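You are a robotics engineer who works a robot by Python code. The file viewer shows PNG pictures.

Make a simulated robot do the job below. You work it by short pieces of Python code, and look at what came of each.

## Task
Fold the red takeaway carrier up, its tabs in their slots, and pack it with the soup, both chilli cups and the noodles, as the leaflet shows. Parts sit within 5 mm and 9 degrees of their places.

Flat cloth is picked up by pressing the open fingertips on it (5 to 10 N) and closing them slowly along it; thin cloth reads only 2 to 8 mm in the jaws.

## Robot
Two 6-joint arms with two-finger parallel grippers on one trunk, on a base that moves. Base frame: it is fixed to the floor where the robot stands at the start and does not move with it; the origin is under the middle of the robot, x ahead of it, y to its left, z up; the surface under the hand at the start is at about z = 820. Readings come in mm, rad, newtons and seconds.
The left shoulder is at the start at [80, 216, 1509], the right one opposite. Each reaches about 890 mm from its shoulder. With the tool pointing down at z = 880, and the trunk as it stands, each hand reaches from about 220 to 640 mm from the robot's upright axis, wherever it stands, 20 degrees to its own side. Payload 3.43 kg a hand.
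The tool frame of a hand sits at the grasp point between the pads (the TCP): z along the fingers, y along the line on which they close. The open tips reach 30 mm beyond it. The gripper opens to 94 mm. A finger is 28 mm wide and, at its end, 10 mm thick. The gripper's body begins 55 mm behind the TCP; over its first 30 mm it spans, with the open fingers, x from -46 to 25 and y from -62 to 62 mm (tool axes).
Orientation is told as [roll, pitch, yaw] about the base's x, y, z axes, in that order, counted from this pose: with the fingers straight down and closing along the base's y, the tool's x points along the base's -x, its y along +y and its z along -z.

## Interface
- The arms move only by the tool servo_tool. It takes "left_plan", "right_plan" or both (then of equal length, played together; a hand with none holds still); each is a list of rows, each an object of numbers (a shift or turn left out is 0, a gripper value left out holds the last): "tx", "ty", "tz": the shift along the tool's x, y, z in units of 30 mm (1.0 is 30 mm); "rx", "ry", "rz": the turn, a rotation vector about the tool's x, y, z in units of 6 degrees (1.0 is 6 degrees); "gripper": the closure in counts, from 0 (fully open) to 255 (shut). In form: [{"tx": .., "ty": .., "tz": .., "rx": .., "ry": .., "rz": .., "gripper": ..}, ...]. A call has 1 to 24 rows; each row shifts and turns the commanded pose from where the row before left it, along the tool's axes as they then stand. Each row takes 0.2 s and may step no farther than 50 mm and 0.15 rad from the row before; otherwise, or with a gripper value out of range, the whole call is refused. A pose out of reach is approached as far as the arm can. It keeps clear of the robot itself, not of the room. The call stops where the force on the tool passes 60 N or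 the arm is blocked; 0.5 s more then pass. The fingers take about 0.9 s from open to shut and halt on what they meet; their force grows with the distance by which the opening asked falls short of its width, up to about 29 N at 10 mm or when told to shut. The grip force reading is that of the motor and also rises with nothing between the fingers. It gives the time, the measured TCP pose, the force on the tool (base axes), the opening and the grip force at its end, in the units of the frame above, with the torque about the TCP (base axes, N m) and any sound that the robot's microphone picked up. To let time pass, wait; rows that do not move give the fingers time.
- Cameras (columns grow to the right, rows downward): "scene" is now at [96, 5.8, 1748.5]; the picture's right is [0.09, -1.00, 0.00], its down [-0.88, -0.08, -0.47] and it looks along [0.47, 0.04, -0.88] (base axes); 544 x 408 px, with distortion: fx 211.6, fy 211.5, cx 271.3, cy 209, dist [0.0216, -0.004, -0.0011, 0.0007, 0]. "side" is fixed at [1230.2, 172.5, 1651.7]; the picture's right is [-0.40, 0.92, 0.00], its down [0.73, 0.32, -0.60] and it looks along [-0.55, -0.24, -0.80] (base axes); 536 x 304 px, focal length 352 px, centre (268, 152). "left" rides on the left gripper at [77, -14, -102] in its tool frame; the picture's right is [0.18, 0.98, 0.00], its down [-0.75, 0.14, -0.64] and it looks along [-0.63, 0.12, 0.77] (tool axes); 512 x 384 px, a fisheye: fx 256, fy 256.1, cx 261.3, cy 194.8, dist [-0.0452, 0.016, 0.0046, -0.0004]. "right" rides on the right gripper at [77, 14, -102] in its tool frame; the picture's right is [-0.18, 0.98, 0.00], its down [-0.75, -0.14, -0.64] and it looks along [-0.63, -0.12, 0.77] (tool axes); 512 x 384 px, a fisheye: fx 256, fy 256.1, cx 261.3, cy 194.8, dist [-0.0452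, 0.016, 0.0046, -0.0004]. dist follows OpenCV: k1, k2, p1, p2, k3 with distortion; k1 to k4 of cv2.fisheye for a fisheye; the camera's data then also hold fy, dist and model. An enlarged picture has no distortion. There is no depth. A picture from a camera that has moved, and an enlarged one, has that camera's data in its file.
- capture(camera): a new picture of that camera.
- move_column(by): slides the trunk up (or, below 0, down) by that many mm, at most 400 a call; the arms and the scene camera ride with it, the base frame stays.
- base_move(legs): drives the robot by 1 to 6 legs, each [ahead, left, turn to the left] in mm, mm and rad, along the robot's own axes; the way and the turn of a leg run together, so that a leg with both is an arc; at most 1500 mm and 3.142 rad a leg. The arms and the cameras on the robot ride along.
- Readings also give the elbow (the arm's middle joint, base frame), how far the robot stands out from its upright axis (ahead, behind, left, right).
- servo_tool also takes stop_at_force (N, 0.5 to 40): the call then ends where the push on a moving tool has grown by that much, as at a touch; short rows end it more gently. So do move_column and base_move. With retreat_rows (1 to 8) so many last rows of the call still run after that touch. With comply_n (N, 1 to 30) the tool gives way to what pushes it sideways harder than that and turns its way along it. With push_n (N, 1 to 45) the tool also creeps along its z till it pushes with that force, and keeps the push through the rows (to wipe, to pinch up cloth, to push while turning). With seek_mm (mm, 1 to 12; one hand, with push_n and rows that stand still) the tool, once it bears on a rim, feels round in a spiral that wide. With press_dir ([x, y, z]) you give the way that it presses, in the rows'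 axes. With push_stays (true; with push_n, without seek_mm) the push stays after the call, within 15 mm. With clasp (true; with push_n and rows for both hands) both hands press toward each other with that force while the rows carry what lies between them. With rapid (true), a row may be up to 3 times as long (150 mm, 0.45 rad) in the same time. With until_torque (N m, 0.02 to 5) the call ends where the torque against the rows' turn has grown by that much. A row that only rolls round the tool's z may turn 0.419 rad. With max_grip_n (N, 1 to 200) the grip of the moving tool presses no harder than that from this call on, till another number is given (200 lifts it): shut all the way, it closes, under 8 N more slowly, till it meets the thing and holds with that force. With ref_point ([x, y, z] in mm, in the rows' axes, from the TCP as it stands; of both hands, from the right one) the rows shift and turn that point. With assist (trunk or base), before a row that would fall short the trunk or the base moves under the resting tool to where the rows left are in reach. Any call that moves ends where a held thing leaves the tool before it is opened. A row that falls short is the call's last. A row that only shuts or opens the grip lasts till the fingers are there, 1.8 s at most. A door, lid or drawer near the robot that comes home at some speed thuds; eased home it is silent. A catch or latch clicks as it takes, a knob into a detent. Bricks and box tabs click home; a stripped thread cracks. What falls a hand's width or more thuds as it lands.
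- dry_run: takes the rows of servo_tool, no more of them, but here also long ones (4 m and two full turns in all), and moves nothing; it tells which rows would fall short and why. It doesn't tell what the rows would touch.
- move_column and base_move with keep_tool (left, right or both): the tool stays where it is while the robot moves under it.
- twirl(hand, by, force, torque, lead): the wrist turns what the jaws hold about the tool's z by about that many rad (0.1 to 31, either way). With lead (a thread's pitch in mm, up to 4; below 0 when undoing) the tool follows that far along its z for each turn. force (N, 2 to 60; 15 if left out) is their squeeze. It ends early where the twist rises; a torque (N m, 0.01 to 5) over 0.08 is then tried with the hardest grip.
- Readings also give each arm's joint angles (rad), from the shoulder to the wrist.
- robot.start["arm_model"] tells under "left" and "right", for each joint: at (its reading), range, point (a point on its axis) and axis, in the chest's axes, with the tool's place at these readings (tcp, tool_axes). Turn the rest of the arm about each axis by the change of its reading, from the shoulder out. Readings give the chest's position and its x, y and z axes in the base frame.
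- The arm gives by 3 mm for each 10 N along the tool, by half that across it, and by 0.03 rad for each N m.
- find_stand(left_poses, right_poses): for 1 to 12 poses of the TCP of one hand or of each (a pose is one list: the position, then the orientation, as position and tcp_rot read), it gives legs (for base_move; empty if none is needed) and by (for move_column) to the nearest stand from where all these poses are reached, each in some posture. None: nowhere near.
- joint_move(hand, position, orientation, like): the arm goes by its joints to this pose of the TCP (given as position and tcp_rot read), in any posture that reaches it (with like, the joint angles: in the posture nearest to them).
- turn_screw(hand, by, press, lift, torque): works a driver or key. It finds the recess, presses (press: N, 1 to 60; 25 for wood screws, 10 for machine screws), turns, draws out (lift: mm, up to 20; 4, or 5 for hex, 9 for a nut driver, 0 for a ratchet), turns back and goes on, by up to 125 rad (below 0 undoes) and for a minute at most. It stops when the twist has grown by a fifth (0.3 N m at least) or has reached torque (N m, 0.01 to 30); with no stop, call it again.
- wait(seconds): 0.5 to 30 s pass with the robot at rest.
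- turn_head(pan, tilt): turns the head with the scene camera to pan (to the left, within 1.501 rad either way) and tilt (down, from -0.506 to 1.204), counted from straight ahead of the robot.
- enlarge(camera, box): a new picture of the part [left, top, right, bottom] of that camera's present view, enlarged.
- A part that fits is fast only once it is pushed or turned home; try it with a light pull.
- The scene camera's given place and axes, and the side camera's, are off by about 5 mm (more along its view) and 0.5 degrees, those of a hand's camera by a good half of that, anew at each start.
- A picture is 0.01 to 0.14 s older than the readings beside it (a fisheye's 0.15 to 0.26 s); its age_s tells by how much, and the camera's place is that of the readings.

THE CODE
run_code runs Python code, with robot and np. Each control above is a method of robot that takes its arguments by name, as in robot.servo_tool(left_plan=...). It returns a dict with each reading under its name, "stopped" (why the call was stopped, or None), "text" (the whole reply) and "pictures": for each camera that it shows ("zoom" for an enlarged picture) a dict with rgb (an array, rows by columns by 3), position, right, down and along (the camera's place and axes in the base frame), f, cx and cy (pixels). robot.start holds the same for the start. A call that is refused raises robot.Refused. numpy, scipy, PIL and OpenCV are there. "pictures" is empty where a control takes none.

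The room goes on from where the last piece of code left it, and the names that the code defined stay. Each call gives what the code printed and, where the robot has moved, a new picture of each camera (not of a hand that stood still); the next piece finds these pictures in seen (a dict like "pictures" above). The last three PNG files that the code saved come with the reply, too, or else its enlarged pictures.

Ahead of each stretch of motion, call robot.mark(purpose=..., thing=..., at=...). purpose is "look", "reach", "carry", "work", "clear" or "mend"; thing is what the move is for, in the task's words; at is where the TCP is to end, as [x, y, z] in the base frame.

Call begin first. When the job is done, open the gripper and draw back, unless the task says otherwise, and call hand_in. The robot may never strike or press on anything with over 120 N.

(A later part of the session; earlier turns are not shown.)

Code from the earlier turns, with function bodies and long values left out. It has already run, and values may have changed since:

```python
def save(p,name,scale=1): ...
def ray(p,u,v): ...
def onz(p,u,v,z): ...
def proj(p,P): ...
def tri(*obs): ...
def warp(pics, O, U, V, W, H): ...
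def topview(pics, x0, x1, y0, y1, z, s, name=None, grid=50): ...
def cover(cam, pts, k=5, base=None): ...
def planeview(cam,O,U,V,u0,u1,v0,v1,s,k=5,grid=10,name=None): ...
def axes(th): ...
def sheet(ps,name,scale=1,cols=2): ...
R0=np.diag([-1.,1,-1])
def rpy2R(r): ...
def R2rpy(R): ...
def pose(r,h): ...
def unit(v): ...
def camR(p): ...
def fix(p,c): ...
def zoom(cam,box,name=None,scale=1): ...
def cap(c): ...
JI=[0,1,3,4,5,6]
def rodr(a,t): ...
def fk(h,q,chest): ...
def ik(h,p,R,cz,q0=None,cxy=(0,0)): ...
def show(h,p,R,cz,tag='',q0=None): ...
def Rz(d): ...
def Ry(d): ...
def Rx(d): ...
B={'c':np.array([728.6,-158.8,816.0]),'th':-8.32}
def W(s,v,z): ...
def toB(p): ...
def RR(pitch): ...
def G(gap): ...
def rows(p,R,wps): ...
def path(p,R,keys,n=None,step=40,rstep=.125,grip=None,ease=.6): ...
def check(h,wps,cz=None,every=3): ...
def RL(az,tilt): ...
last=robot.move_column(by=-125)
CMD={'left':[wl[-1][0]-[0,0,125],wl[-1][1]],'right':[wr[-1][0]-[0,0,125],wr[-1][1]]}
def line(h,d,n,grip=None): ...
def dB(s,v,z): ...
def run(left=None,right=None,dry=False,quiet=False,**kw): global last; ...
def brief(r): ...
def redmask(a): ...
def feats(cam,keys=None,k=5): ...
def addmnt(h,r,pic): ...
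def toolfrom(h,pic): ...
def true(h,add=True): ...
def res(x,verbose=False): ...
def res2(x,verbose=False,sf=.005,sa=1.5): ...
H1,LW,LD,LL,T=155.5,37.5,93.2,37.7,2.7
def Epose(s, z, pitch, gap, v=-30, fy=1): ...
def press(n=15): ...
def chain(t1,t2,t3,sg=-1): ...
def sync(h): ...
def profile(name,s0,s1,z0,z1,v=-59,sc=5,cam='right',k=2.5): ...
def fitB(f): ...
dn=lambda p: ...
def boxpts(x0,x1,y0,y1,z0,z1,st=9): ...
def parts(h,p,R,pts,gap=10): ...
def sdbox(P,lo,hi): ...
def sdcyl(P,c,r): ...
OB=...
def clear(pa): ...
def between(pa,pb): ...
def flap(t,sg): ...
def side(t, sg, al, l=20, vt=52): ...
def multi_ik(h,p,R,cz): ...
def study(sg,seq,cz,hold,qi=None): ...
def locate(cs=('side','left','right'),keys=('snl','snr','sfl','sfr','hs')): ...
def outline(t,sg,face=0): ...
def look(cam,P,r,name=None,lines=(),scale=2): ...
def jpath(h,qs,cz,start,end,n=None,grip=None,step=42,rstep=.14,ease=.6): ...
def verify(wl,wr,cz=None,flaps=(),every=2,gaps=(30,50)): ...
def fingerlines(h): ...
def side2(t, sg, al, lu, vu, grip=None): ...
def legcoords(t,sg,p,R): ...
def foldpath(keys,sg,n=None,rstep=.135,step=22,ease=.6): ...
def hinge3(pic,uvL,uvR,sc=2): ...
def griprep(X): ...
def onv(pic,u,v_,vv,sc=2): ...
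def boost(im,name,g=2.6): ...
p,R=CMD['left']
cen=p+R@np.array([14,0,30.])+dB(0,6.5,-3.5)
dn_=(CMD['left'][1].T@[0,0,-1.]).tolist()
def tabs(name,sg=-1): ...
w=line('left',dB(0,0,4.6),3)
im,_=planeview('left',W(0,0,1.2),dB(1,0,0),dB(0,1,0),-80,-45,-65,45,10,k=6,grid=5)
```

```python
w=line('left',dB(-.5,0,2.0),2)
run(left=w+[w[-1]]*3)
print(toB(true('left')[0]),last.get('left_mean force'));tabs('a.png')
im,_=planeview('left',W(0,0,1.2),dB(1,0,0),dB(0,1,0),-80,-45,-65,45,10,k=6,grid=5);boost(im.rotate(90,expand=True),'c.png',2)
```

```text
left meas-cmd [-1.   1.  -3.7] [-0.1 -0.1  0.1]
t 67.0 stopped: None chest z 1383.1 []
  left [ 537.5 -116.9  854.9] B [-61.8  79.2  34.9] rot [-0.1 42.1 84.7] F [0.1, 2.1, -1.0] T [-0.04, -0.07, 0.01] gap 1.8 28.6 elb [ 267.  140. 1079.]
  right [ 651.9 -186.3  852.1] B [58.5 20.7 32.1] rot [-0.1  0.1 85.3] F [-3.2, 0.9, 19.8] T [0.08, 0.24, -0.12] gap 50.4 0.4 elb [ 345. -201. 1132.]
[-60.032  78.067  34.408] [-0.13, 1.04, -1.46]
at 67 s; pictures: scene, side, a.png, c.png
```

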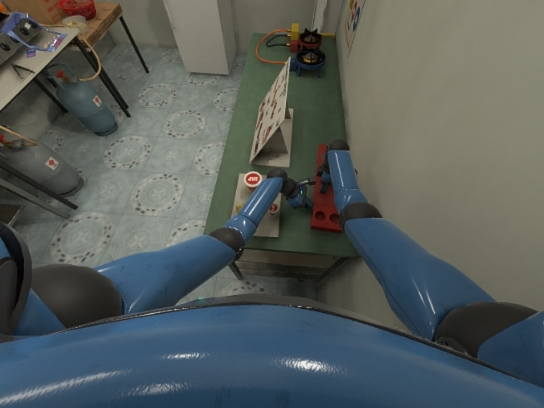

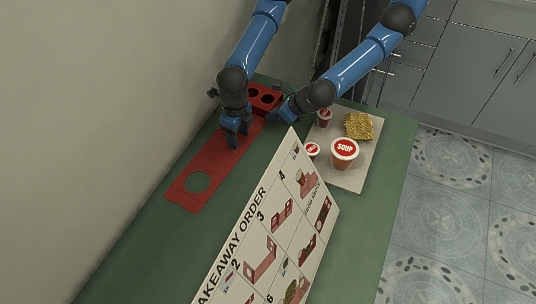

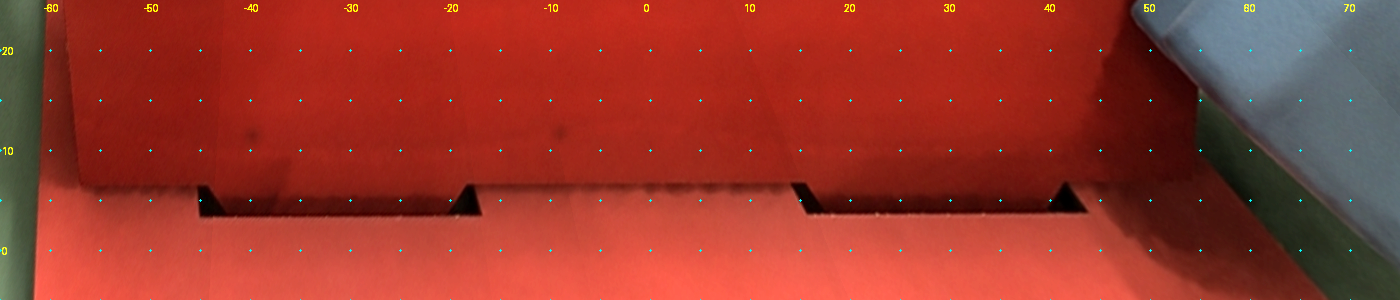

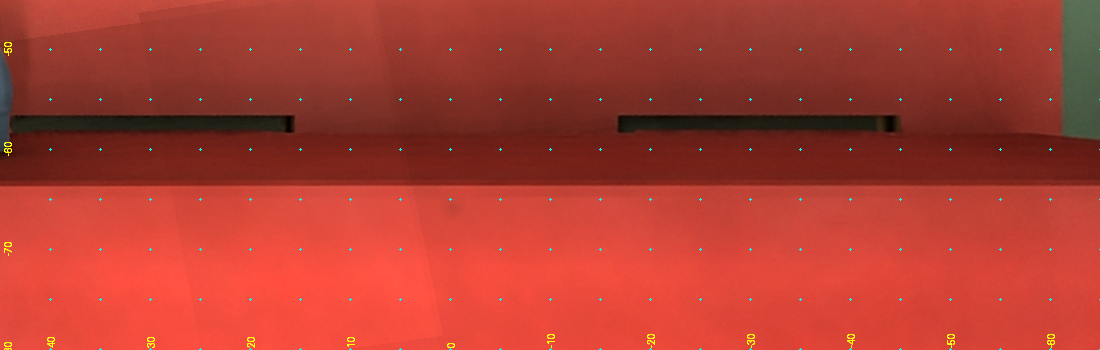

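```python
w=line('left',dB(0,0,-2.0),2)
robot.mark(purpose='clear',thing='red takeaway carrier',at=w[-1][0].round().tolist())
run(left=w+[(w[-1][0],w[-1][1],G(13))]*2)
print(toB(true('left')[0]),last.get('left_mean force'))
im,_=planeview('right',W(-60.4,0,0),dB(0,1,0),[0,0,1],-65,75,-12,50,10,k=6,grid=5);boost(im,'a.png')
c_=look('left',W(-85,25,30),70,'c.png')
profile('b.png',-180,-30,-15,60,v=59,sc=8,cam='left')
```

```text
left meas-cmd [-1.4 -2.1 -4.3] [-0.2 -0.1 -0. ]
t 68.3 stopped: None chest z 1383.1 []
  left [ 537.1 -120.   852.3] B [-61.9  76.1  32.3] rot [-0.2 42.2 84.6] F [-0.3, -0.2, 0.0] T [0.0, -0.04, 0.02] gap 12.9 0.1 elb [ 267.  140. 1079.]
  right [ 651.9 -186.3  852.1] B [58.5 20.7 32.1] rot [-0.1  0.1 85.3] F [-2.4, 1.4, 19.0] T [0.05, 0.22, -0.19] gap 50.4 0.2 elb [ 345. -201. 1132.]
[-61.602  78.216  32.678] [-0.13, 0.43, -0.09]
at 68 s; pictures: scene, left, side, a.png, c.png, b.png
```

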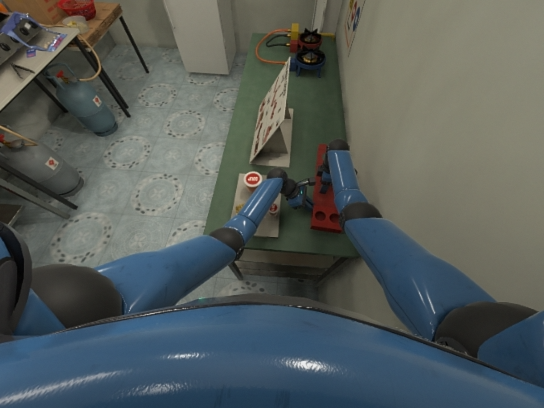

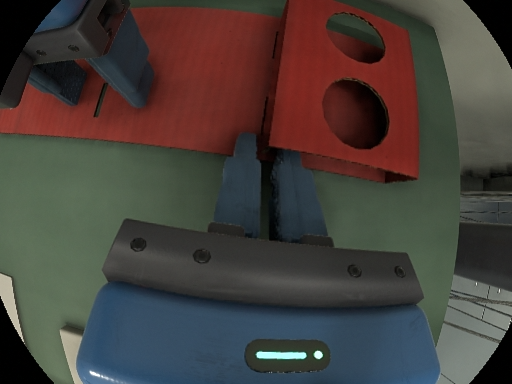

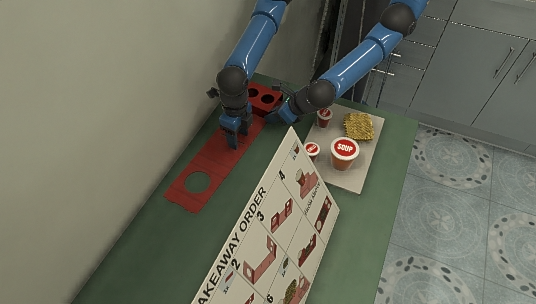

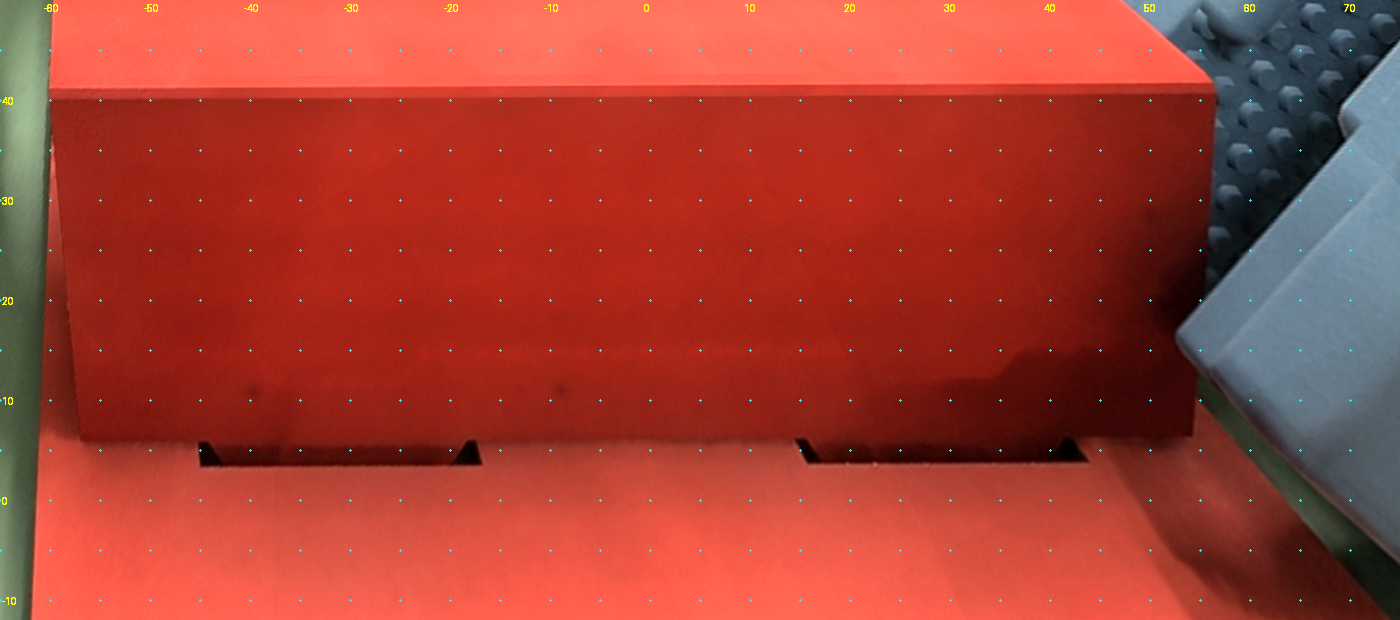

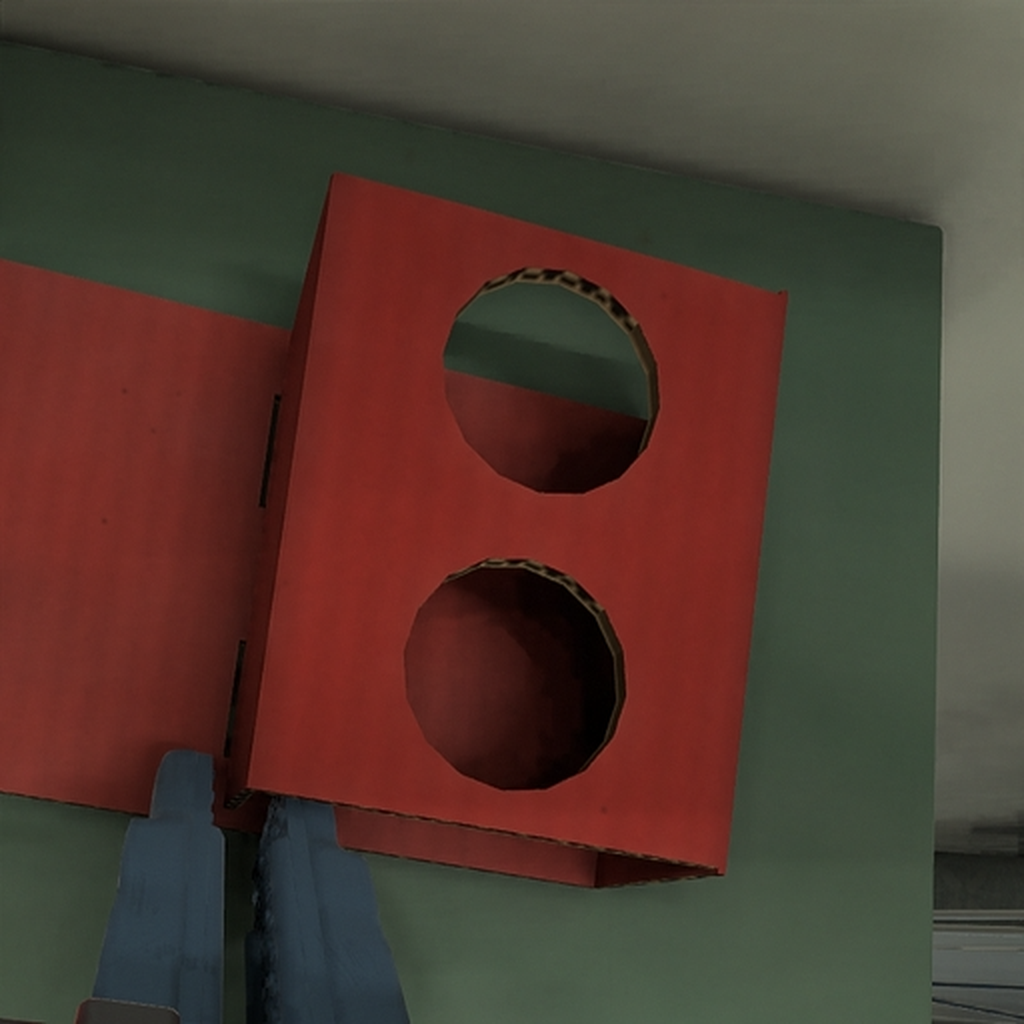

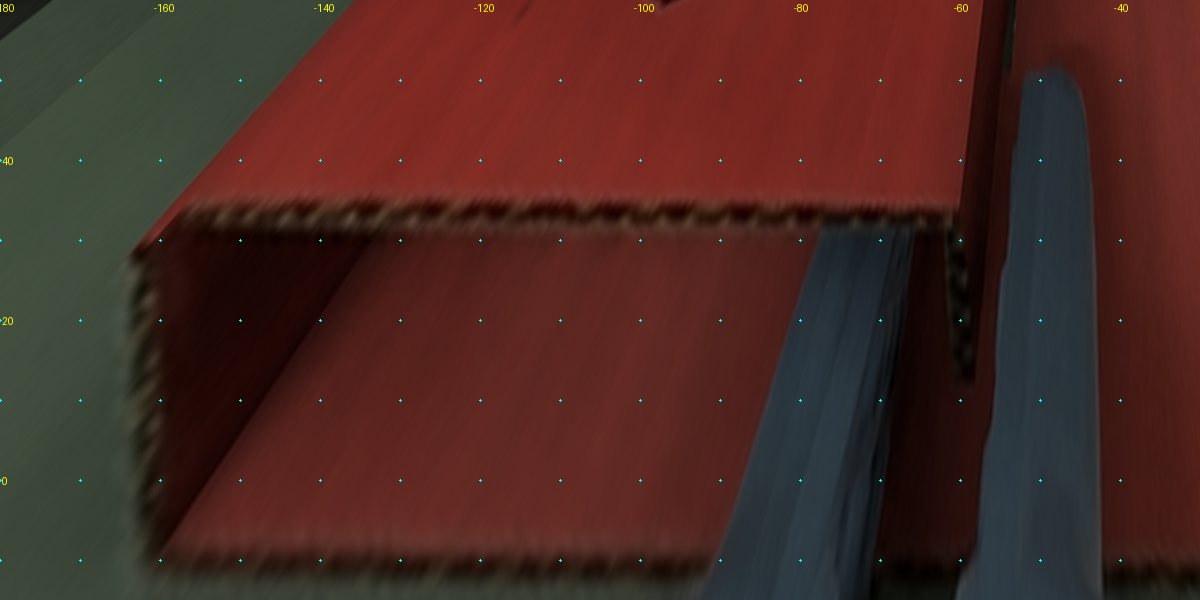

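```python
B1=dict(B);FL=np.diag([-1.,-1,1])
def side2(t,sg,al,lu,vu,grip=None):
    P,D,N=chain(*t,sg);R=side(t,sg,al)[1];c=P[2]+lu*D[2]
    return (W(c[0],vu,c[1])-R@np.array([14,0,28.]),R@FL if sg>0 else R,grip)
def RH(pitch): return Rz(B['th'])@Ry(-pitch)@R0
def pinch(d,v=0):
    R=RR(d);a=np.radians(d);r=296.5-H1
    return (W(H1+r*np.cos(a)+1.35*np.sin(a),v,1.35+r*np.sin(a)-1.35*np.cos(a))-30*R[:,2],R,None)
def study2(cz,seq):
    R=RH(22);hold=(W(12,0,8)-30*R[:,2],R);qh,eh,ph=ik('right',*hold,cz);pr=parts('right',*hold,ph,60);print('hold err %.1f'%eh,qh[JI].round(2),ph[3].round(),clear(pr),between(pr,flap((90,90,90),-1)))
    q=np.array([-.3,.9,0,.4,1.5,-1.4,1.9])
    for s in seq:
        w=side2(s[:3],1,*s[3:]);q,e,pts=ik('left',w[0],w[1],cz,q);pa=parts('left',w[0],w[1],pts,3)
        print(s,'e%.0f'%e,q[JI].round(2),pts[5].round(),clear(pa),between(pa,pr),between(flap(s[:3],1),pr)[0])
    R=RL(-90,42);hl=(W(35,32,12)-30*R[:,2],R);ql,el,pl=ik('left',*hl,cz,last['left_joint angles']);pa=parts('left',*hl,pl,30);print('left hold',round(el),ql[JI].round(2),clear(pa))
    q=np.array(last['right_joint angles'])
    for d in(0,15,30,45,60,75,85,92,98):
        w=pinch(d);q,e,pts=ik('right',w[0],w[1],cz,q);pr=parts('right',w[0],w[1],pts,50);print(d,'e%.0f'%e,q[JI].round(2),pts[3].round(),pts[5].round(),clear(pr),between(pa,pr),between(pr,flap((90,90,90),-1)))
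B.update(c=np.array([378,-204,820.]),th=1.5)
study2(1250,[(42,0,0,-10,7,46),(60,4,4,-10,7,46),(76,9,10,-10,7,46),(85,14,22,-10,7,46),(88,18,42,-10,7,46),(88,22,62,0,8,46),(88,28,79,15,9,47),(88,40,87,30,11,48),(88,54,89,42,13,49),(89,70,90,46,14,50),(90,90,90,46,14,50)])
B.update(B1)
```

```text
hold err 0.0 [-0.04 -0.26  2.45 -0.01 -1.81  0.01] [  23. -218.  890.] [(52, 'upper', 'wall'), (59, 'elb', 'wall')] (40, 'fing', 'flap')
(42, 0, 0, -10, 7, 46) e0 [-0.23  0.86  0.53  1.48 -1.43  2.25] [669.  77. 950.] [(-3, 'cam', 'leaf'), (15, 'fore', 'soup')] (229, 'fing', 'box') 130
(60, 4, 4, -10, 7, 46) e0 [-0.26  0.58  1.2   1.37 -1.39  2.2 ] [609.  75. 994.] [(46, 'elb', 'nood'), (48, 'fore', 'soup')] (188, 'fing', 'box') 130
(76, 9, 10, -10, 7, 46) e0 [-0.3   0.39  1.56  1.28 -1.32  1.93] [ 538.   73. 1012.] [(53, 'elb', 'nood'), (57, 'fore', 'nood')] (144, 'fing', 'box') 130
(85, 14, 22, -10, 7, 46) e0 [-0.34  0.24  1.75  1.23 -1.22  1.54] [ 483.   72. 1003.] [(59, 'elb', 'table'), (61, 'box', 'cN')] (108, 'fing', 'box') 115
(88, 18, 42, -10, 7, 46) e0 [-0.37  0.14  1.81  1.25 -1.11  1.03] [450.  71. 981.] [(48, 'body', 'cN'), (51, 'wrist', 'cN')] (83, 'fing', 'box') 86
(88, 22, 62, 0, 8, 46) e0 [-0.34  0.18  1.66  1.47 -1.22  0.43] [474.  78. 949.] [(24, 'wrist', 'cN'), (28, 'body', 'cN')] (72, 'fing', 'box') 69
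(88, 28, 79, 15, 9, 47) e0 [-0.31  0.31  1.48  1.49 -1.51 -0.02] [523.  76. 952.] [(20, 'body', 'cN'), (22, 'wrist', 'cN')] (68, 'fing', 'box') 56
(88, 40, 87, 30, 11, 48) e0 [-0.33  0.41  1.44  1.31 -1.73 -0.3 ] [547.  57. 986.] [(31, 'cam', 'cN'), (33, 'body', 'cN')] (59, 'fing', 'box') 46
(88, 54, 89, 42, 13, 49) e0 [-0.38  0.43  1.52  1.08 -1.85 -0.47] [ 539.   32. 1019.] [(29, 'cam', 'cN'), (52, 'body', 'cN')] (52, 'fing', 'fing') 49
(89, 70, 90, 46, 14, 50) e0 [-0.44  0.34  1.69  0.86 -1.79 -0.65] [ 493.   21. 1027.] [(25, 'cam', 'cN'), (54, 'body', 'cN')] (38, 'fing', 'fing') 36
(90, 90, 90, 46, 14, 50) e0 [-0.51  0.18  1.83  0.64 -1.56 -0.89] [ 434.   19. 1003.] [(23, 'cam', 'tray'), (29, 'cam', 'cN')] (29, 'fing', 'fing') 36
left hold 0 [-0.6   0.18  1.84  0.58 -1.56  2.31] [(44, 'box', 'table'), (58, 'body', 'table')]
0 e0 [-0.03  0.77  1.05  0.   -1.81 -1.56] [ 357. -207. 1014.] [ 674. -196. 1055.] [(17, 'cam', 'wall'), (57, 'upper', 'wall')] (-7, 'cam', 'elb') (105, 'upper', 'flap')
15 e0 [-0.03  0.59  1.47 -0.   -1.79 -1.56] [ 311. -208.  969.] [ 609. -198. 1084.] [(16, 'cam', 'wall'), (56, 'upper', 'wall')] (-6, 'cam', 'elb') (53, 'upper', 'flap')
30 e0 [-0.03  0.42  1.79 -0.   -1.69 -1.56] [ 262. -209.  935.] [ 539. -200. 1094.] [(15, 'cam', 'wall'), (56, 'upper', 'wall')] (3, 'cam', 'fore') (19, 'upper', 'flap')
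45 e0 [-0.04  0.24  2.04 -0.01 -1.49 -1.56] [ 203. -211.  907.] [ 468. -202. 1086.] [(14, 'cam', 'wall'), (55, 'upper', 'wall')] (15, 'cam', 'fore') (-4, 'upper', 'flap')
60 e0 [-0.04  0.04  2.21 -0.01 -1.2  -1.56] [ 131. -214.  890.] [ 402. -203. 1060.] [(13, 'cam', 'wall'), (55, 'upper', 'wall')] (10, 'cam', 'wrist') (10, 'elb', 'flap')
75 e0 [-0.04 -0.18  2.28 -0.02 -0.8  -1.55] [  53. -217.  887.] [ 344. -205. 1018.] [(11, 'cam', 'wall'), (53, 'upper', 'wall')] (-1, 'cam', 'box') (30, 'elb', 'flap')
85 e0 [-0.04 -0.31  2.27 -0.04 -0.48 -1.54] [   6. -219.  893.] [ 313. -206.  982.] [(11, 'cam', 'wall'), (51, 'upper', 'wall')] (-7, 'cam', 'box') (39, 'fore', 'flap')
92 e0 [-0.04 -0.38  2.24 -0.07 -0.25 -1.5 ] [ -20. -220.  900.] [ 295. -206.  954.] [(10, 'cam', 'wall'), (50, 'upper', 'wall')] (1, 'cam', 'box') (31, 'fore', 'flap')
98 e0 [-0.05 -0.43  2.19 -0.36 -0.05 -1.22] [ -36. -221.  905.] [ 283. -206.  928.] [(10, 'cam', 'wall'), (49, 'upper', 'wall')] (9, 'cam', 'box') (18, 'fore', 'flap')
at 68 s; pictures: none, as the robot has not moved
```

```python
def sdleaf(P):
    a=np.array([161,822.]);b=np.array([10,1086.]);q=P[:,1:]-a;d=b-a;t=np.clip(q@d/(d@d),0,1);e=np.linalg.norm(q-t[:,None]*d,axis=1)-4
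    return np.minimum(np.minimum(np.hypot(np.maximum(756-P[:,0],0),np.maximum(e,0)),sdbox(P,[756,-15,0],[1185,165,826])),sdbox(P,[820,-5,0],[1185,100,1000]))
OB['leaf']=sdleaf
B2=dict(c=np.array([370,-204,820.]),th=1.5)
sync('left');p,R=CMD['left'];RLh=RL(-88.5,56)
wait=(np.array([412,-108,872.])-30*RLh[:,2],RLh)
w=path(p,R,[(p-24*R[:,2],R),(p+[-50,36,38],R),wait],n=9,ease=.5)
w=[(x[0],x[1],None if i<2 else G(30)) for i,x in enumerate(w)]
verify(w,None,flaps=[((90,90,90),-1)],gaps=(13,50))
robot.mark(purpose='clear',thing='red takeaway carrier',at=wait[0].round().tolist())
run(left=w)
sync('right');p,R=CMD['right'];pb=toB(p)
p2=B2['c']+Rz(B2['th'])@pb+[-1.5,0,0];R2=Rz(B2['th']-B['th']+.3)@R
w=path(p,R,[(p2,R2)],n=14,ease=.4);verify(None,w,every=13)
robot.mark(purpose='work',thing='red takeaway carrier',at=p2.round().tolist())
run(right=w,push_n=8)
B.update(c=B2['c'].copy(),th=B2['th']);locate(keys=('sfl','sfr','hs'))
```

```text
0  l e0 [-0.38  0.46  1.03  0.72 -1.32  1.74] [ 539. -110.  862.] (32, 'box', 'cN')(4, 'fing') (49, 'cam', 'fore')
2  l e0 [-0.35  0.37  1.25  0.71 -1.43  1.8 ] [520. -89. 884.] (23, 'box', 'cN')(19, 'fing') (59, 'cam', 'fore')
4  l e0 [-0.36  0.22  1.46  0.73 -1.46  1.86] [477. -82. 891.] (20, 'box', 'cN')(26, 'fing') (72, 'cam', 'fore')
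6  l e0 [-0.37  0.09  1.58  0.84 -1.36  1.87] [439. -82. 890.] (26, 'box', 'cN')(24, 'fing') (86, 'cam', 'elb')
8  l e0 [-0.38 -0.01  1.65  0.92 -1.28  1.86] [411. -83. 889.] (36, 'body', 'cN')(27, 'fing') (98, 'cam', 'elb')
left meas-cmd [-1.1  0.1 -0.3] [0.  0.1 0.1]
t 70.5 stopped: None chest z 1383.1 []
  left [410.2 -83.  888.5] B [-191.7  101.3   68.5] rot [ 0.1 56.  91.7] F [-0.4, 0.1, 0.2] T [0.01, 0.01, 0.0] gap 29.8 0.0 elb [ 112.  203. 1023.]
  right [ 651.9 -186.3  852.1] B [58.5 20.7 32.1] rot [-0.1  0.1 85.3] F [-3.0, 0.6, 19.3] T [0.07, 0.21, -0.17] gap 50.4 0.6 elb [ 345. -201. 1132.]
0  r e0 [-0.05  0.65  0.85  0.   -1.5  -1.44] [ 643. -187.  855.] (29, 'cam', 'wall') (96, 'cam', 'elb')
13  r e0 [-0.1  -0.02  1.83  0.   -1.81 -1.52] [ 425. -183.  855.] (31, 'cam', 'wall') (34, 'fing', 'box')
right meas-cmd [ 0.9 -0.7 -2.2] [ 0.1  0.  -0.2]
t 73.7 stopped: None chest z 1382.7 []
  left [413.  -83.5 887.7] B [-188.9  101.1   67.7] rot [ 0.5 56.  91.8] F [0.2, -0.1, 0.5] T [0.04, 0.01, 0.0] gap 29.8 0.0 elb [ 112.  203. 1023.]
  right [ 425.9 -183.4  852.6] B [-166.8    2.8   32.6] rot [ 0.  -0.1 92.2] F [2.9, -0.5, 9.7] T [0.01, 0.0, 0.02] gap 49.5 0.0 elb [ 111. -212. 1019.]
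side {} None
left {} None
right {} None
at 74 s; pictures: scene, right, left, side, 895_zoom.png, 896_zoom.png, 897_zoom.png
```

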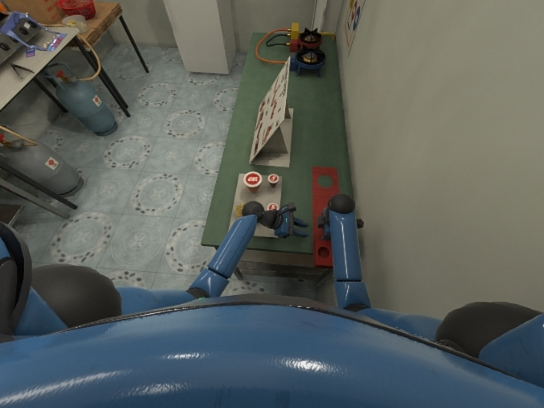

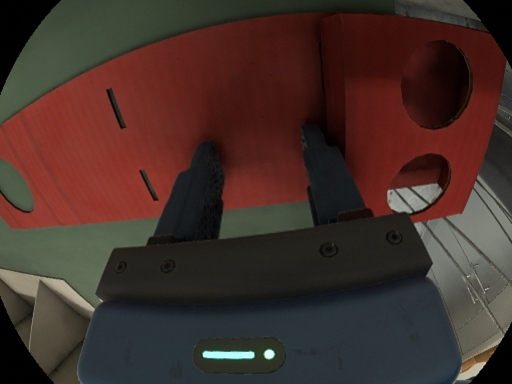

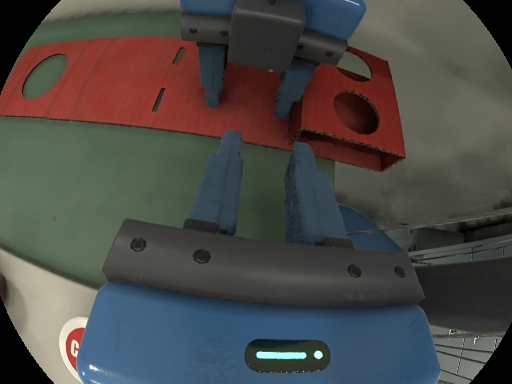

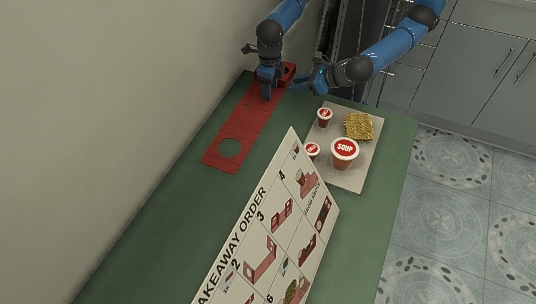

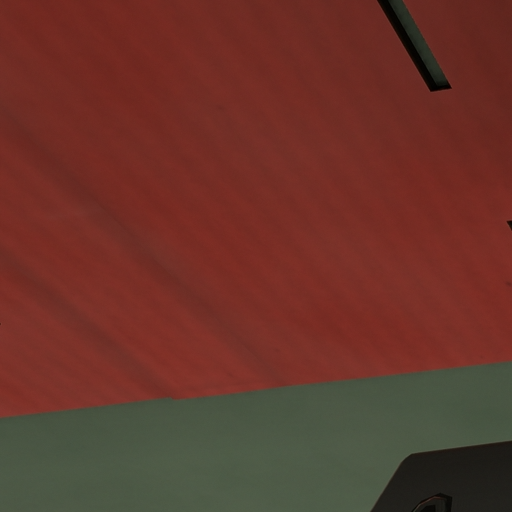

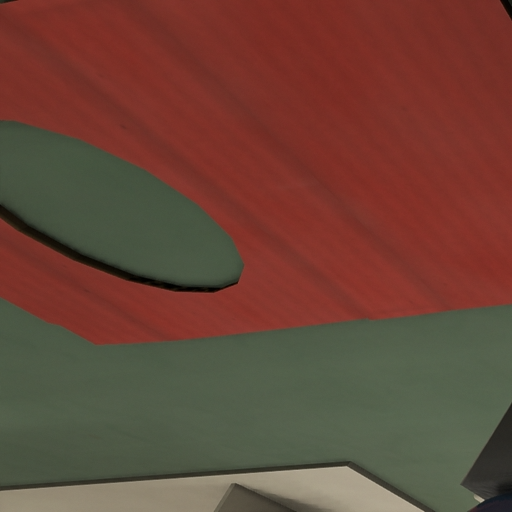

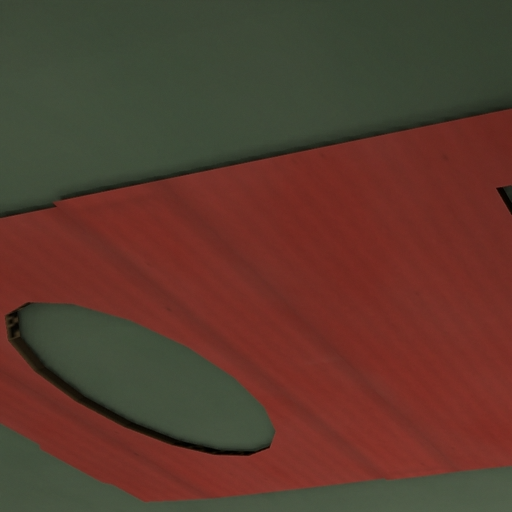

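```python
c=cap('right');a1=onz(c,116,108,822.7);a2=onz(c,149,185,822.7);print(a1,a2)
B['c']=np.r_[((a1+a2)/2)[:2]-[61.66,1],820];B['th']=0.5
locate(keys=('sfl','sfr','hs'))
planeview('side',W(0,0,2.7),dB(1,0,0),dB(0,1,0),-200,350,-120,100,2.5,k=3,name='a.png')
look('left',W(-75,20,20),75,'b.png');look('right',W(-55,-10,10),55,'c.png')
```

```text
[ 508.426 -231.222  822.7  ] [ 508.473 -171.415  822.7  ]
side {'sfl': [63.5, 30.7], 'sfr': [63.3, -29.6], 'hs': [241.1, -0.1]} (array([1.718, 0.806]), np.float64(-0.21681039326318122))
left {'sfl': [65.5, 33.5], 'sfr': [65.2, -26.0], 'hs': [241.8, 2.6]} (array([3.276, 4.193]), np.float64(-0.388908570008788))
right {'sfl': [62.3, 31.1], 'sfr': [61.8, -28.9], 'hs': [238.0, -0.1]} (array([-0.24 ,  1.546]), np.float64(-0.3934910674925571))
at 74 s; pictures: a.png, b.png, c.png
```

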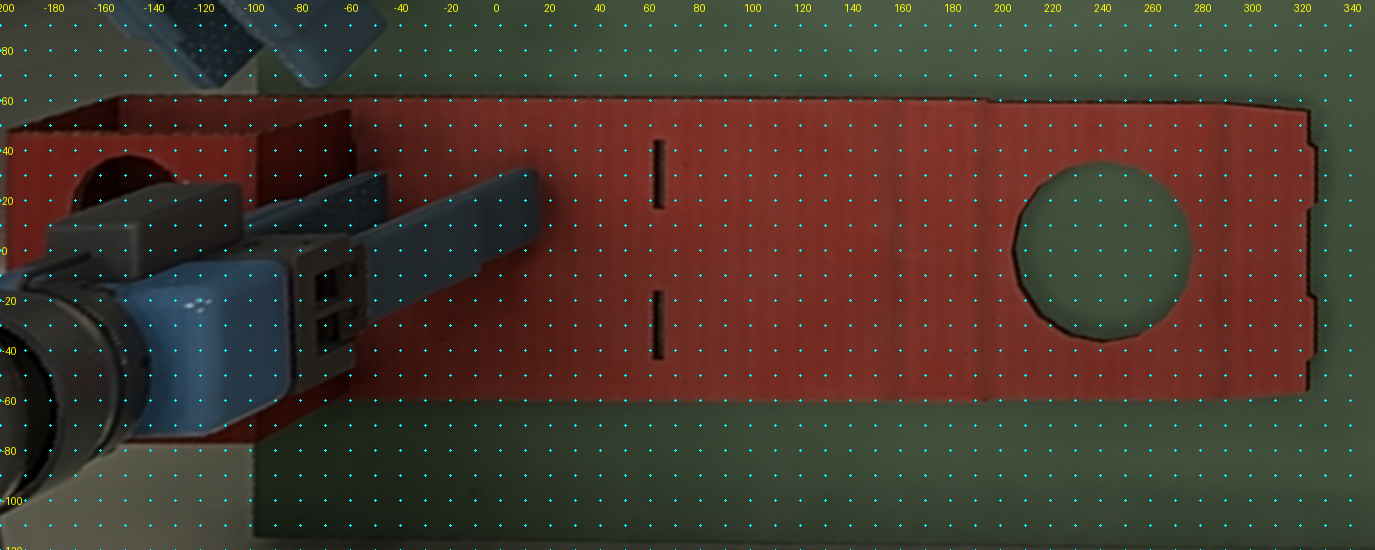

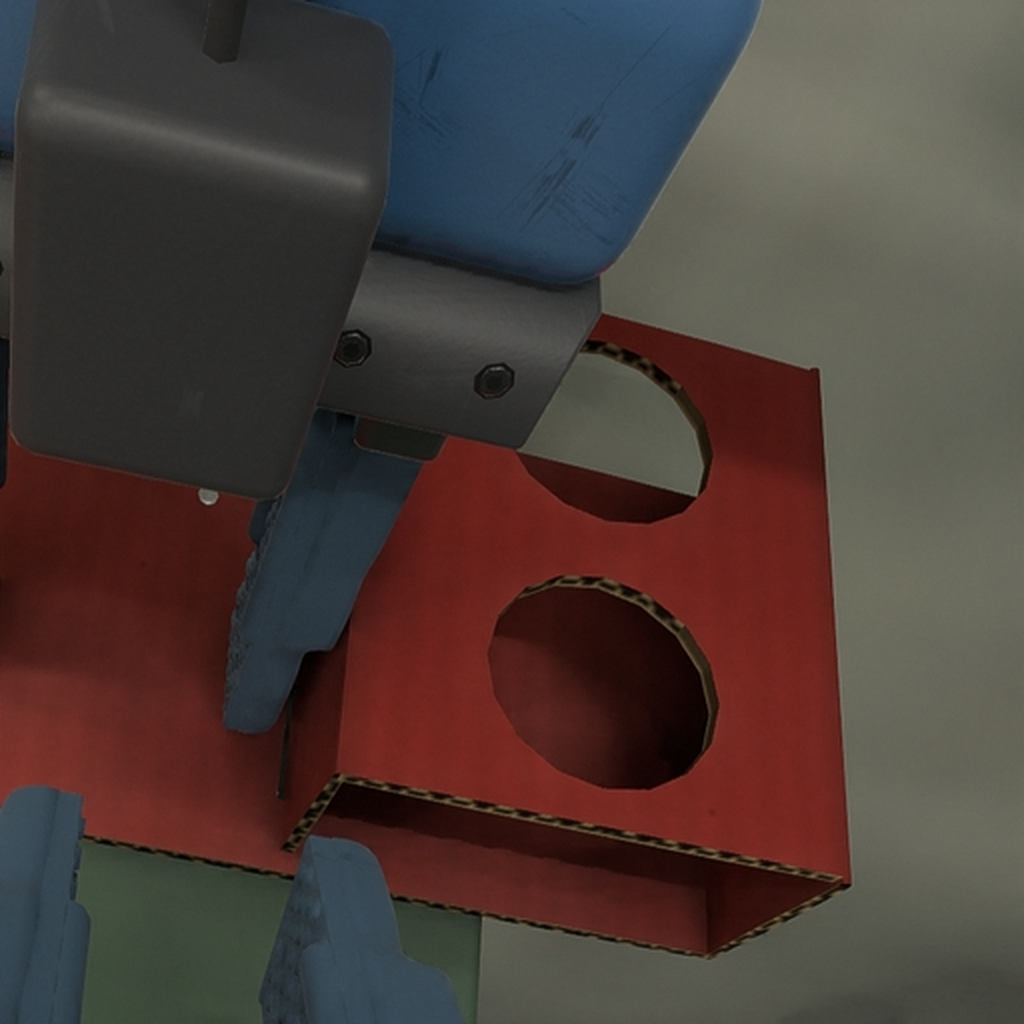

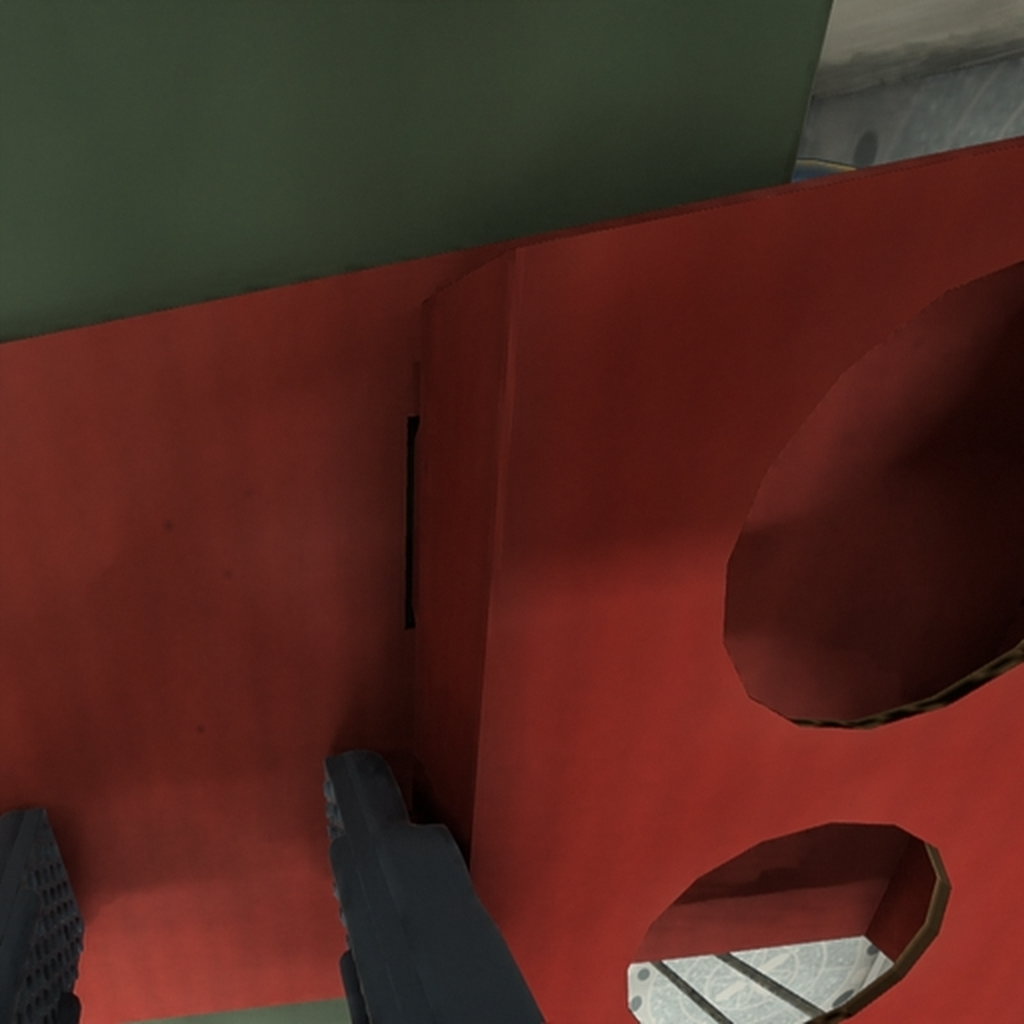

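```python
B['c']=W(0,1.5,0);B['th']+=-.35
sync('right');p,R=CMD['right']
w=[(p+[0,0,3],R,None),(p+[-1,0,5],R,None)]+path(p+[-1,0,5],R,[(p+[-74,-4,5],R)],n=8,ease=.4)
verify(None,w,every=9)
robot.mark(purpose='mend',thing='red takeaway carrier',at=w[-1][0].round().tolist())
run(right=w)
B['c']=B['c']+[-74,-3,0];B['th']=1.2
locate(keys=('sfl','sfr','hs'))
planeview('side',W(0,0,2.7),dB(1,0,0),dB(0,1,0),-200,350,-120,100,2.5,k=3,name='a.png')
```

```text
0  r e0 [-0.09 -0.01  1.83  0.   -1.81 -1.52] [ 428. -184.  856.] (30, 'cam', 'wall') (35, 'fing', 'box')
9  r e0 [-0.1  -0.22  2.03  0.   -1.82 -1.51] [ 354. -188.  858.] (26, 'cam', 'wall') (42, 'fing', 'box')
right meas-cmd [-2.8 -0.2 -3.1] [ 0.1  0.1 -0.3]
t 76.1 stopped: None chest z 1382.7 []
  left [413.3 -83.8 887.5] B [-33.2 117.1  67.5] rot [ 0.5 56.  91.8] F [0.9, 0.0, 0.3] T [0.02, -0.03, -0.03] gap 29.8 0.0 elb [ 112.  203. 1023.]
  right [ 350.7 -187.7  854.6] B [-96.   13.4  34.6] rot [ 0.1 -0.1 92.1] F [-0.9, -0.2, 0.6] T [0.0, -0.02, 0.0] gap 50.2 0.0 elb [  36. -220. 1022.]
side {'sfl': [60.2, 33.3], 'sfr': [63.1, -27.0], 'hs': [239.3, 11.1]} (array([0.08 , 0.345]), np.float64(2.5886998275735698))
left {'sfl': [62.3, 36.1], 'sfr': [65.1, -23.4]} (array([2.083, 3.491]), np.float64(2.647358547812638))
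right {'sfl': [59.9, 34.8], 'sfr': [62.4, -26.0]} (array([-0.459,  1.841]), np.float64(2.4132485812293125))
at 76 s; pictures: scene, right, side, a.png
```

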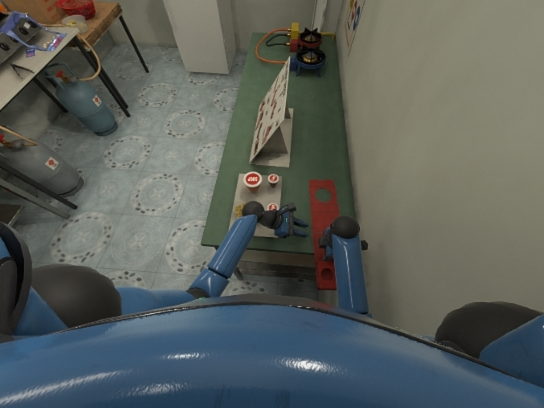

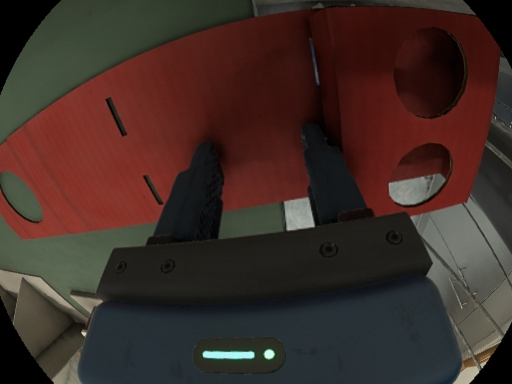

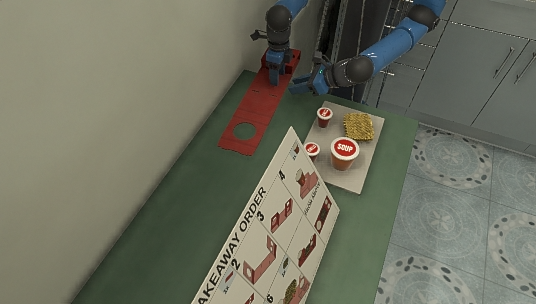

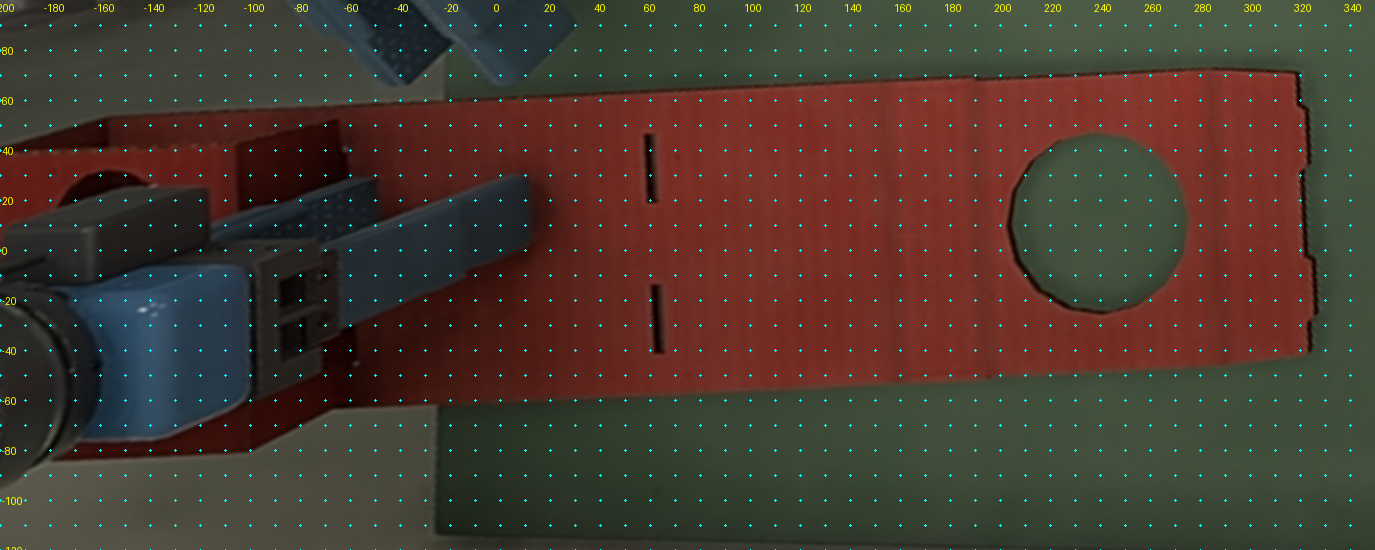

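```python
B['c']=W(0,2,0);B['th']=3.75
SEQ=[(42,0,0,-12,7,46),(60,4,4,-12,7,46),(76,9,10,-12,7,46),(85,14,22,-12,7,46),(88,16,42,-12,7,46),(88,18,64,-2,8,46),(88,24,83,15,9,47),(88,38,88,31,11,48),(88,54,89,43,13,49),(89,70,90,47,14,50),(90,90,90,47,14,50)]
study2(1255,SEQ)
sync('left');sync('right');p,R=CMD['right']
RLh=RL(-90+B['th'],57);hl=(W(30,34,2.7+11.7)-30*RLh[:,2],RLh);g=pinch(0)
wr=path(p,R,[(p+[45,-2,18],R),(g[0]+[-60,-3,24],g[1]),(g[0]+[0,0,12],g[1])],n=13,grip=G(62),ease=.5)
pl,Rl=CMD['left'];wl=[(pl,Rl,None)]*5+path(pl,Rl,[(hl[0]+[0,12,16],RLh),(hl[0]+[0,0,3],RLh)],n=8,ease=.5)
wr=[(x[0],x[1],None if i<2 else G(62)) for i,x in enumerate(wr)]
verify(wl,wr,flaps=[((90,90,90),-1)]);run(wl,wr,dry=True)
```

```text
hold err 0.0 [-0.04 -0.28  2.45  0.01 -1.79 -0.02] [  14. -218.  897.] [(52, 'upper', 'wall'), (59, 'elb', 'wall')] (40, 'fing', 'flap')
(42, 0, 0, -12, 7, 46) e0 [-0.22  0.77  0.7   1.44 -1.43  2.34] [658.  88. 955.] [(14, 'wrist', 'soup'), (17, 'fore', 'soup')] (229, 'fing', 'box') 130
(60, 4, 4, -12, 7, 46) e0 [-0.25  0.53  1.28  1.32 -1.39  2.25] [ 595.   84. 1002.] [(47, 'elb', 'nood'), (55, 'fore', 'soup')] (187, 'fing', 'box') 130
(76, 9, 10, -12, 7, 46) e0 [-0.3   0.34  1.64  1.22 -1.32  1.98] [ 521.   80. 1019.] [(64, 'elb', 'nood'), (65, 'fore', 'nood')] (144, 'fing', 'box') 130
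(85, 14, 22, -12, 7, 46) e0 [-0.35  0.19  1.82  1.16 -1.19  1.59] [ 463.   76. 1010.] [(62, 'box', 'cN'), (69, 'elb', 'table')] (108, 'fing', 'box') 115
(88, 16, 42, -12, 7, 46) e0 [-0.38  0.1   1.87  1.18 -1.06  1.12] [432.  74. 988.] [(56, 'body', 'cN'), (56, 'box', 'cN')] (87, 'fing', 'box') 90
(88, 18, 64, -2, 8, 46) e0 [-0.34  0.13  1.72  1.43 -1.15  0.49] [456.  83. 954.] [(25, 'body', 'cN'), (29, 'wrist', 'cN')] (78, 'fing', 'box') 76
(88, 24, 83, 15, 9, 47) e0 [-0.3   0.28  1.53  1.48 -1.48 -0.01] [513.  84. 955.] [(17, 'body', 'cN'), (25, 'wrist', 'cN')] (73, 'fing', 'box') 62
(88, 38, 88, 31, 11, 48) e0 [-0.32  0.38  1.49  1.31 -1.73 -0.26] [538.  64. 988.] [(27, 'body', 'cN'), (39, 'cam', 'cN')] (61, 'fing', 'box') 48
(88, 54, 89, 43, 13, 49) e0 [-0.38  0.39  1.57  1.07 -1.84 -0.44] [ 526.   38. 1022.] [(37, 'cam', 'cN'), (46, 'body', 'cN')] (52, 'fing', 'fing') 49
(89, 70, 90, 47, 14, 50) e0 [-0.44  0.3   1.73  0.83 -1.79 -0.62] [ 480.   25. 1029.] [(37, 'cam', 'cN'), (50, 'body', 'cN')] (38, 'fing', 'fing') 36
(90, 90, 90, 47, 14, 50) e0 [-0.52  0.15  1.87  0.61 -1.55 -0.85] [ 421.   21. 1006.] [(26, 'cam', 'tray'), (35, 'cam', 'nood')] (29, 'fing', 'fing') 36
left hold 0 [-0.61  0.16  1.86  0.58 -1.55  2.31] [(44, 'box', 'table'), (58, 'body', 'table')]
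0 e0 [-0.06  0.74  1.07  0.   -1.82 -1.58] [ 352. -200. 1014.] [ 668. -182. 1055.] [(31, 'cam', 'wall'), (59, 'upper', 'wall')] (-11, 'cam', 'elb') (104, 'upper', 'flap')
15 e0 [-0.06  0.57  1.48  0.   -1.79 -1.58] [ 305. -203.  969.] [ 603. -187. 1084.] [(28, 'cam', 'wall'), (58, 'upper', 'wall')] (-10, 'cam', 'elb') (54, 'upper', 'flap')
30 e0 [-0.05  0.4   1.8   0.01 -1.68 -1.58] [ 255. -206.  936.] [ 533. -191. 1094.] [(25, 'cam', 'wall'), (57, 'upper', 'wall')] (1, 'cam', 'fore') (21, 'upper', 'flap')
45 e0 [-0.05  0.22  2.05  0.01 -1.48 -1.58] [ 196. -210.  910.] [ 462. -196. 1086.] [(22, 'cam', 'wall'), (56, 'upper', 'wall')] (14, 'cam', 'fore') (-1, 'upper', 'flap')
60 e0 [-0.05  0.02  2.22  0.02 -1.19 -1.59] [ 124. -213.  894.] [ 396. -200. 1060.] [(19, 'cam', 'wall'), (54, 'upper', 'wall')] (9, 'cam', 'wrist') (13, 'elb', 'flap')
75 e0 [-0.04 -0.2   2.29  0.03 -0.78 -1.6 ] [  45. -217.  892.] [ 339. -204. 1018.] [(16, 'cam', 'wall'), (53, 'upper', 'wall')] (-2, 'cam', 'box') (34, 'elb', 'flap')
85 e0 [-0.04 -0.32  2.27  0.05 -0.46 -1.62] [  -1. -219.  900.] [ 308. -206.  982.] [(14, 'cam', 'wall'), (51, 'upper', 'wall')] (-7, 'cam', 'box') (42, 'fore', 'flap')
92 e0 [-0.04 -0.4   2.23  0.11 -0.23 -1.68] [ -26. -220.  907.] [ 290. -207.  954.] [(13, 'cam', 'wall'), (50, 'upper', 'wall')] (0, 'cam', 'box') (33, 'fore', 'flap')
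98 e0 [-0.04 -0.44  2.18  0.75 -0.04 -2.32] [ -42. -220.  912.] [ 277. -208.  928.] [(12, 'cam', 'wall'), (50, 'upper', 'wall')] (8, 'cam', 'box') (20, 'fore', 'flap')
0  l e0 [-0.37 -0.01  1.63  0.92 -1.28  1.85] [414. -84. 887.] (34, 'body', 'cN')(90, 'fing') r e0 [-0.1  -0.19  2.03  0.   -1.84 -1.52] [ 363. -188.  862.] (25, 'cam', 'wall')(12, 'fing') (44, 'fing', 'box')
2  l e0 [-0.37 -0.01  1.63  0.92 -1.28  1.85] [414. -84. 887.] (34, 'body', 'cN')(90, 'fing') r e0 [-0.08 -0.05  1.92  0.   -1.87 -1.54] [ 413. -189.  874.] (24, 'cam', 'wall')(64, 'fing') (54, 'fing', 'box')
4  l e0 [-0.37 -0.01  1.63  0.92 -1.28  1.85] [414. -84. 887.] (34, 'body', 'cN')(90, 'fing') r e0 [-0.07  0.1   1.75  0.   -1.85 -1.55] [ 467. -189.  874.] (25, 'cam', 'wall')(111, 'elb') (55, 'fing', 'box')
6  l e0 [-0.42 -0.01  1.63  0.92 -1.22  1.88] [407. -98. 883.] (42, 'body', 'cN')(78, 'fing') r e0 [-0.06  0.25  1.56  0.   -1.81 -1.56] [ 521. -188.  874.] (25, 'cam', 'wall')(120, 'elb') (65, 'fing', 'fing')
8  l e0 [-0.47 -0.01  1.6   0.92 -1.15  1.89] [ 401. -116.  875.] (47, 'box', 'table')(69, 'fing') r e0 [-0.06  0.41  1.32  0.   -1.73 -1.57] [ 576. -186.  874.] (27, 'cam', 'wall')(143, 'elb') (72, 'cam', 'elb')
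10  l e0 [-0.52  0.    1.55  0.92 -1.08  1.9 ] [ 399. -131.  865.] (36, 'box', 'table')(63, 'fing') r e0 [-0.06  0.59  1.02  0.   -1.61 -1.58] [ 629. -185.  872.] (29, 'cam', 'wall')(182, 'elb') (61, 'cam', 'elb')
12  l e0 [-0.54  0.02  1.49  0.93 -1.04  1.88] [ 399. -141.  854.] (25, 'box', 'table')(62, 'fing') r e0 [-0.06  0.78  0.64  0.   -1.42 -1.58] [ 669. -182.  862.] (31, 'cam', 'wall')(232, 'elb') (85, 'cam', 'elb')
every row is in reach
at 76 s; pictures: scene, side
```

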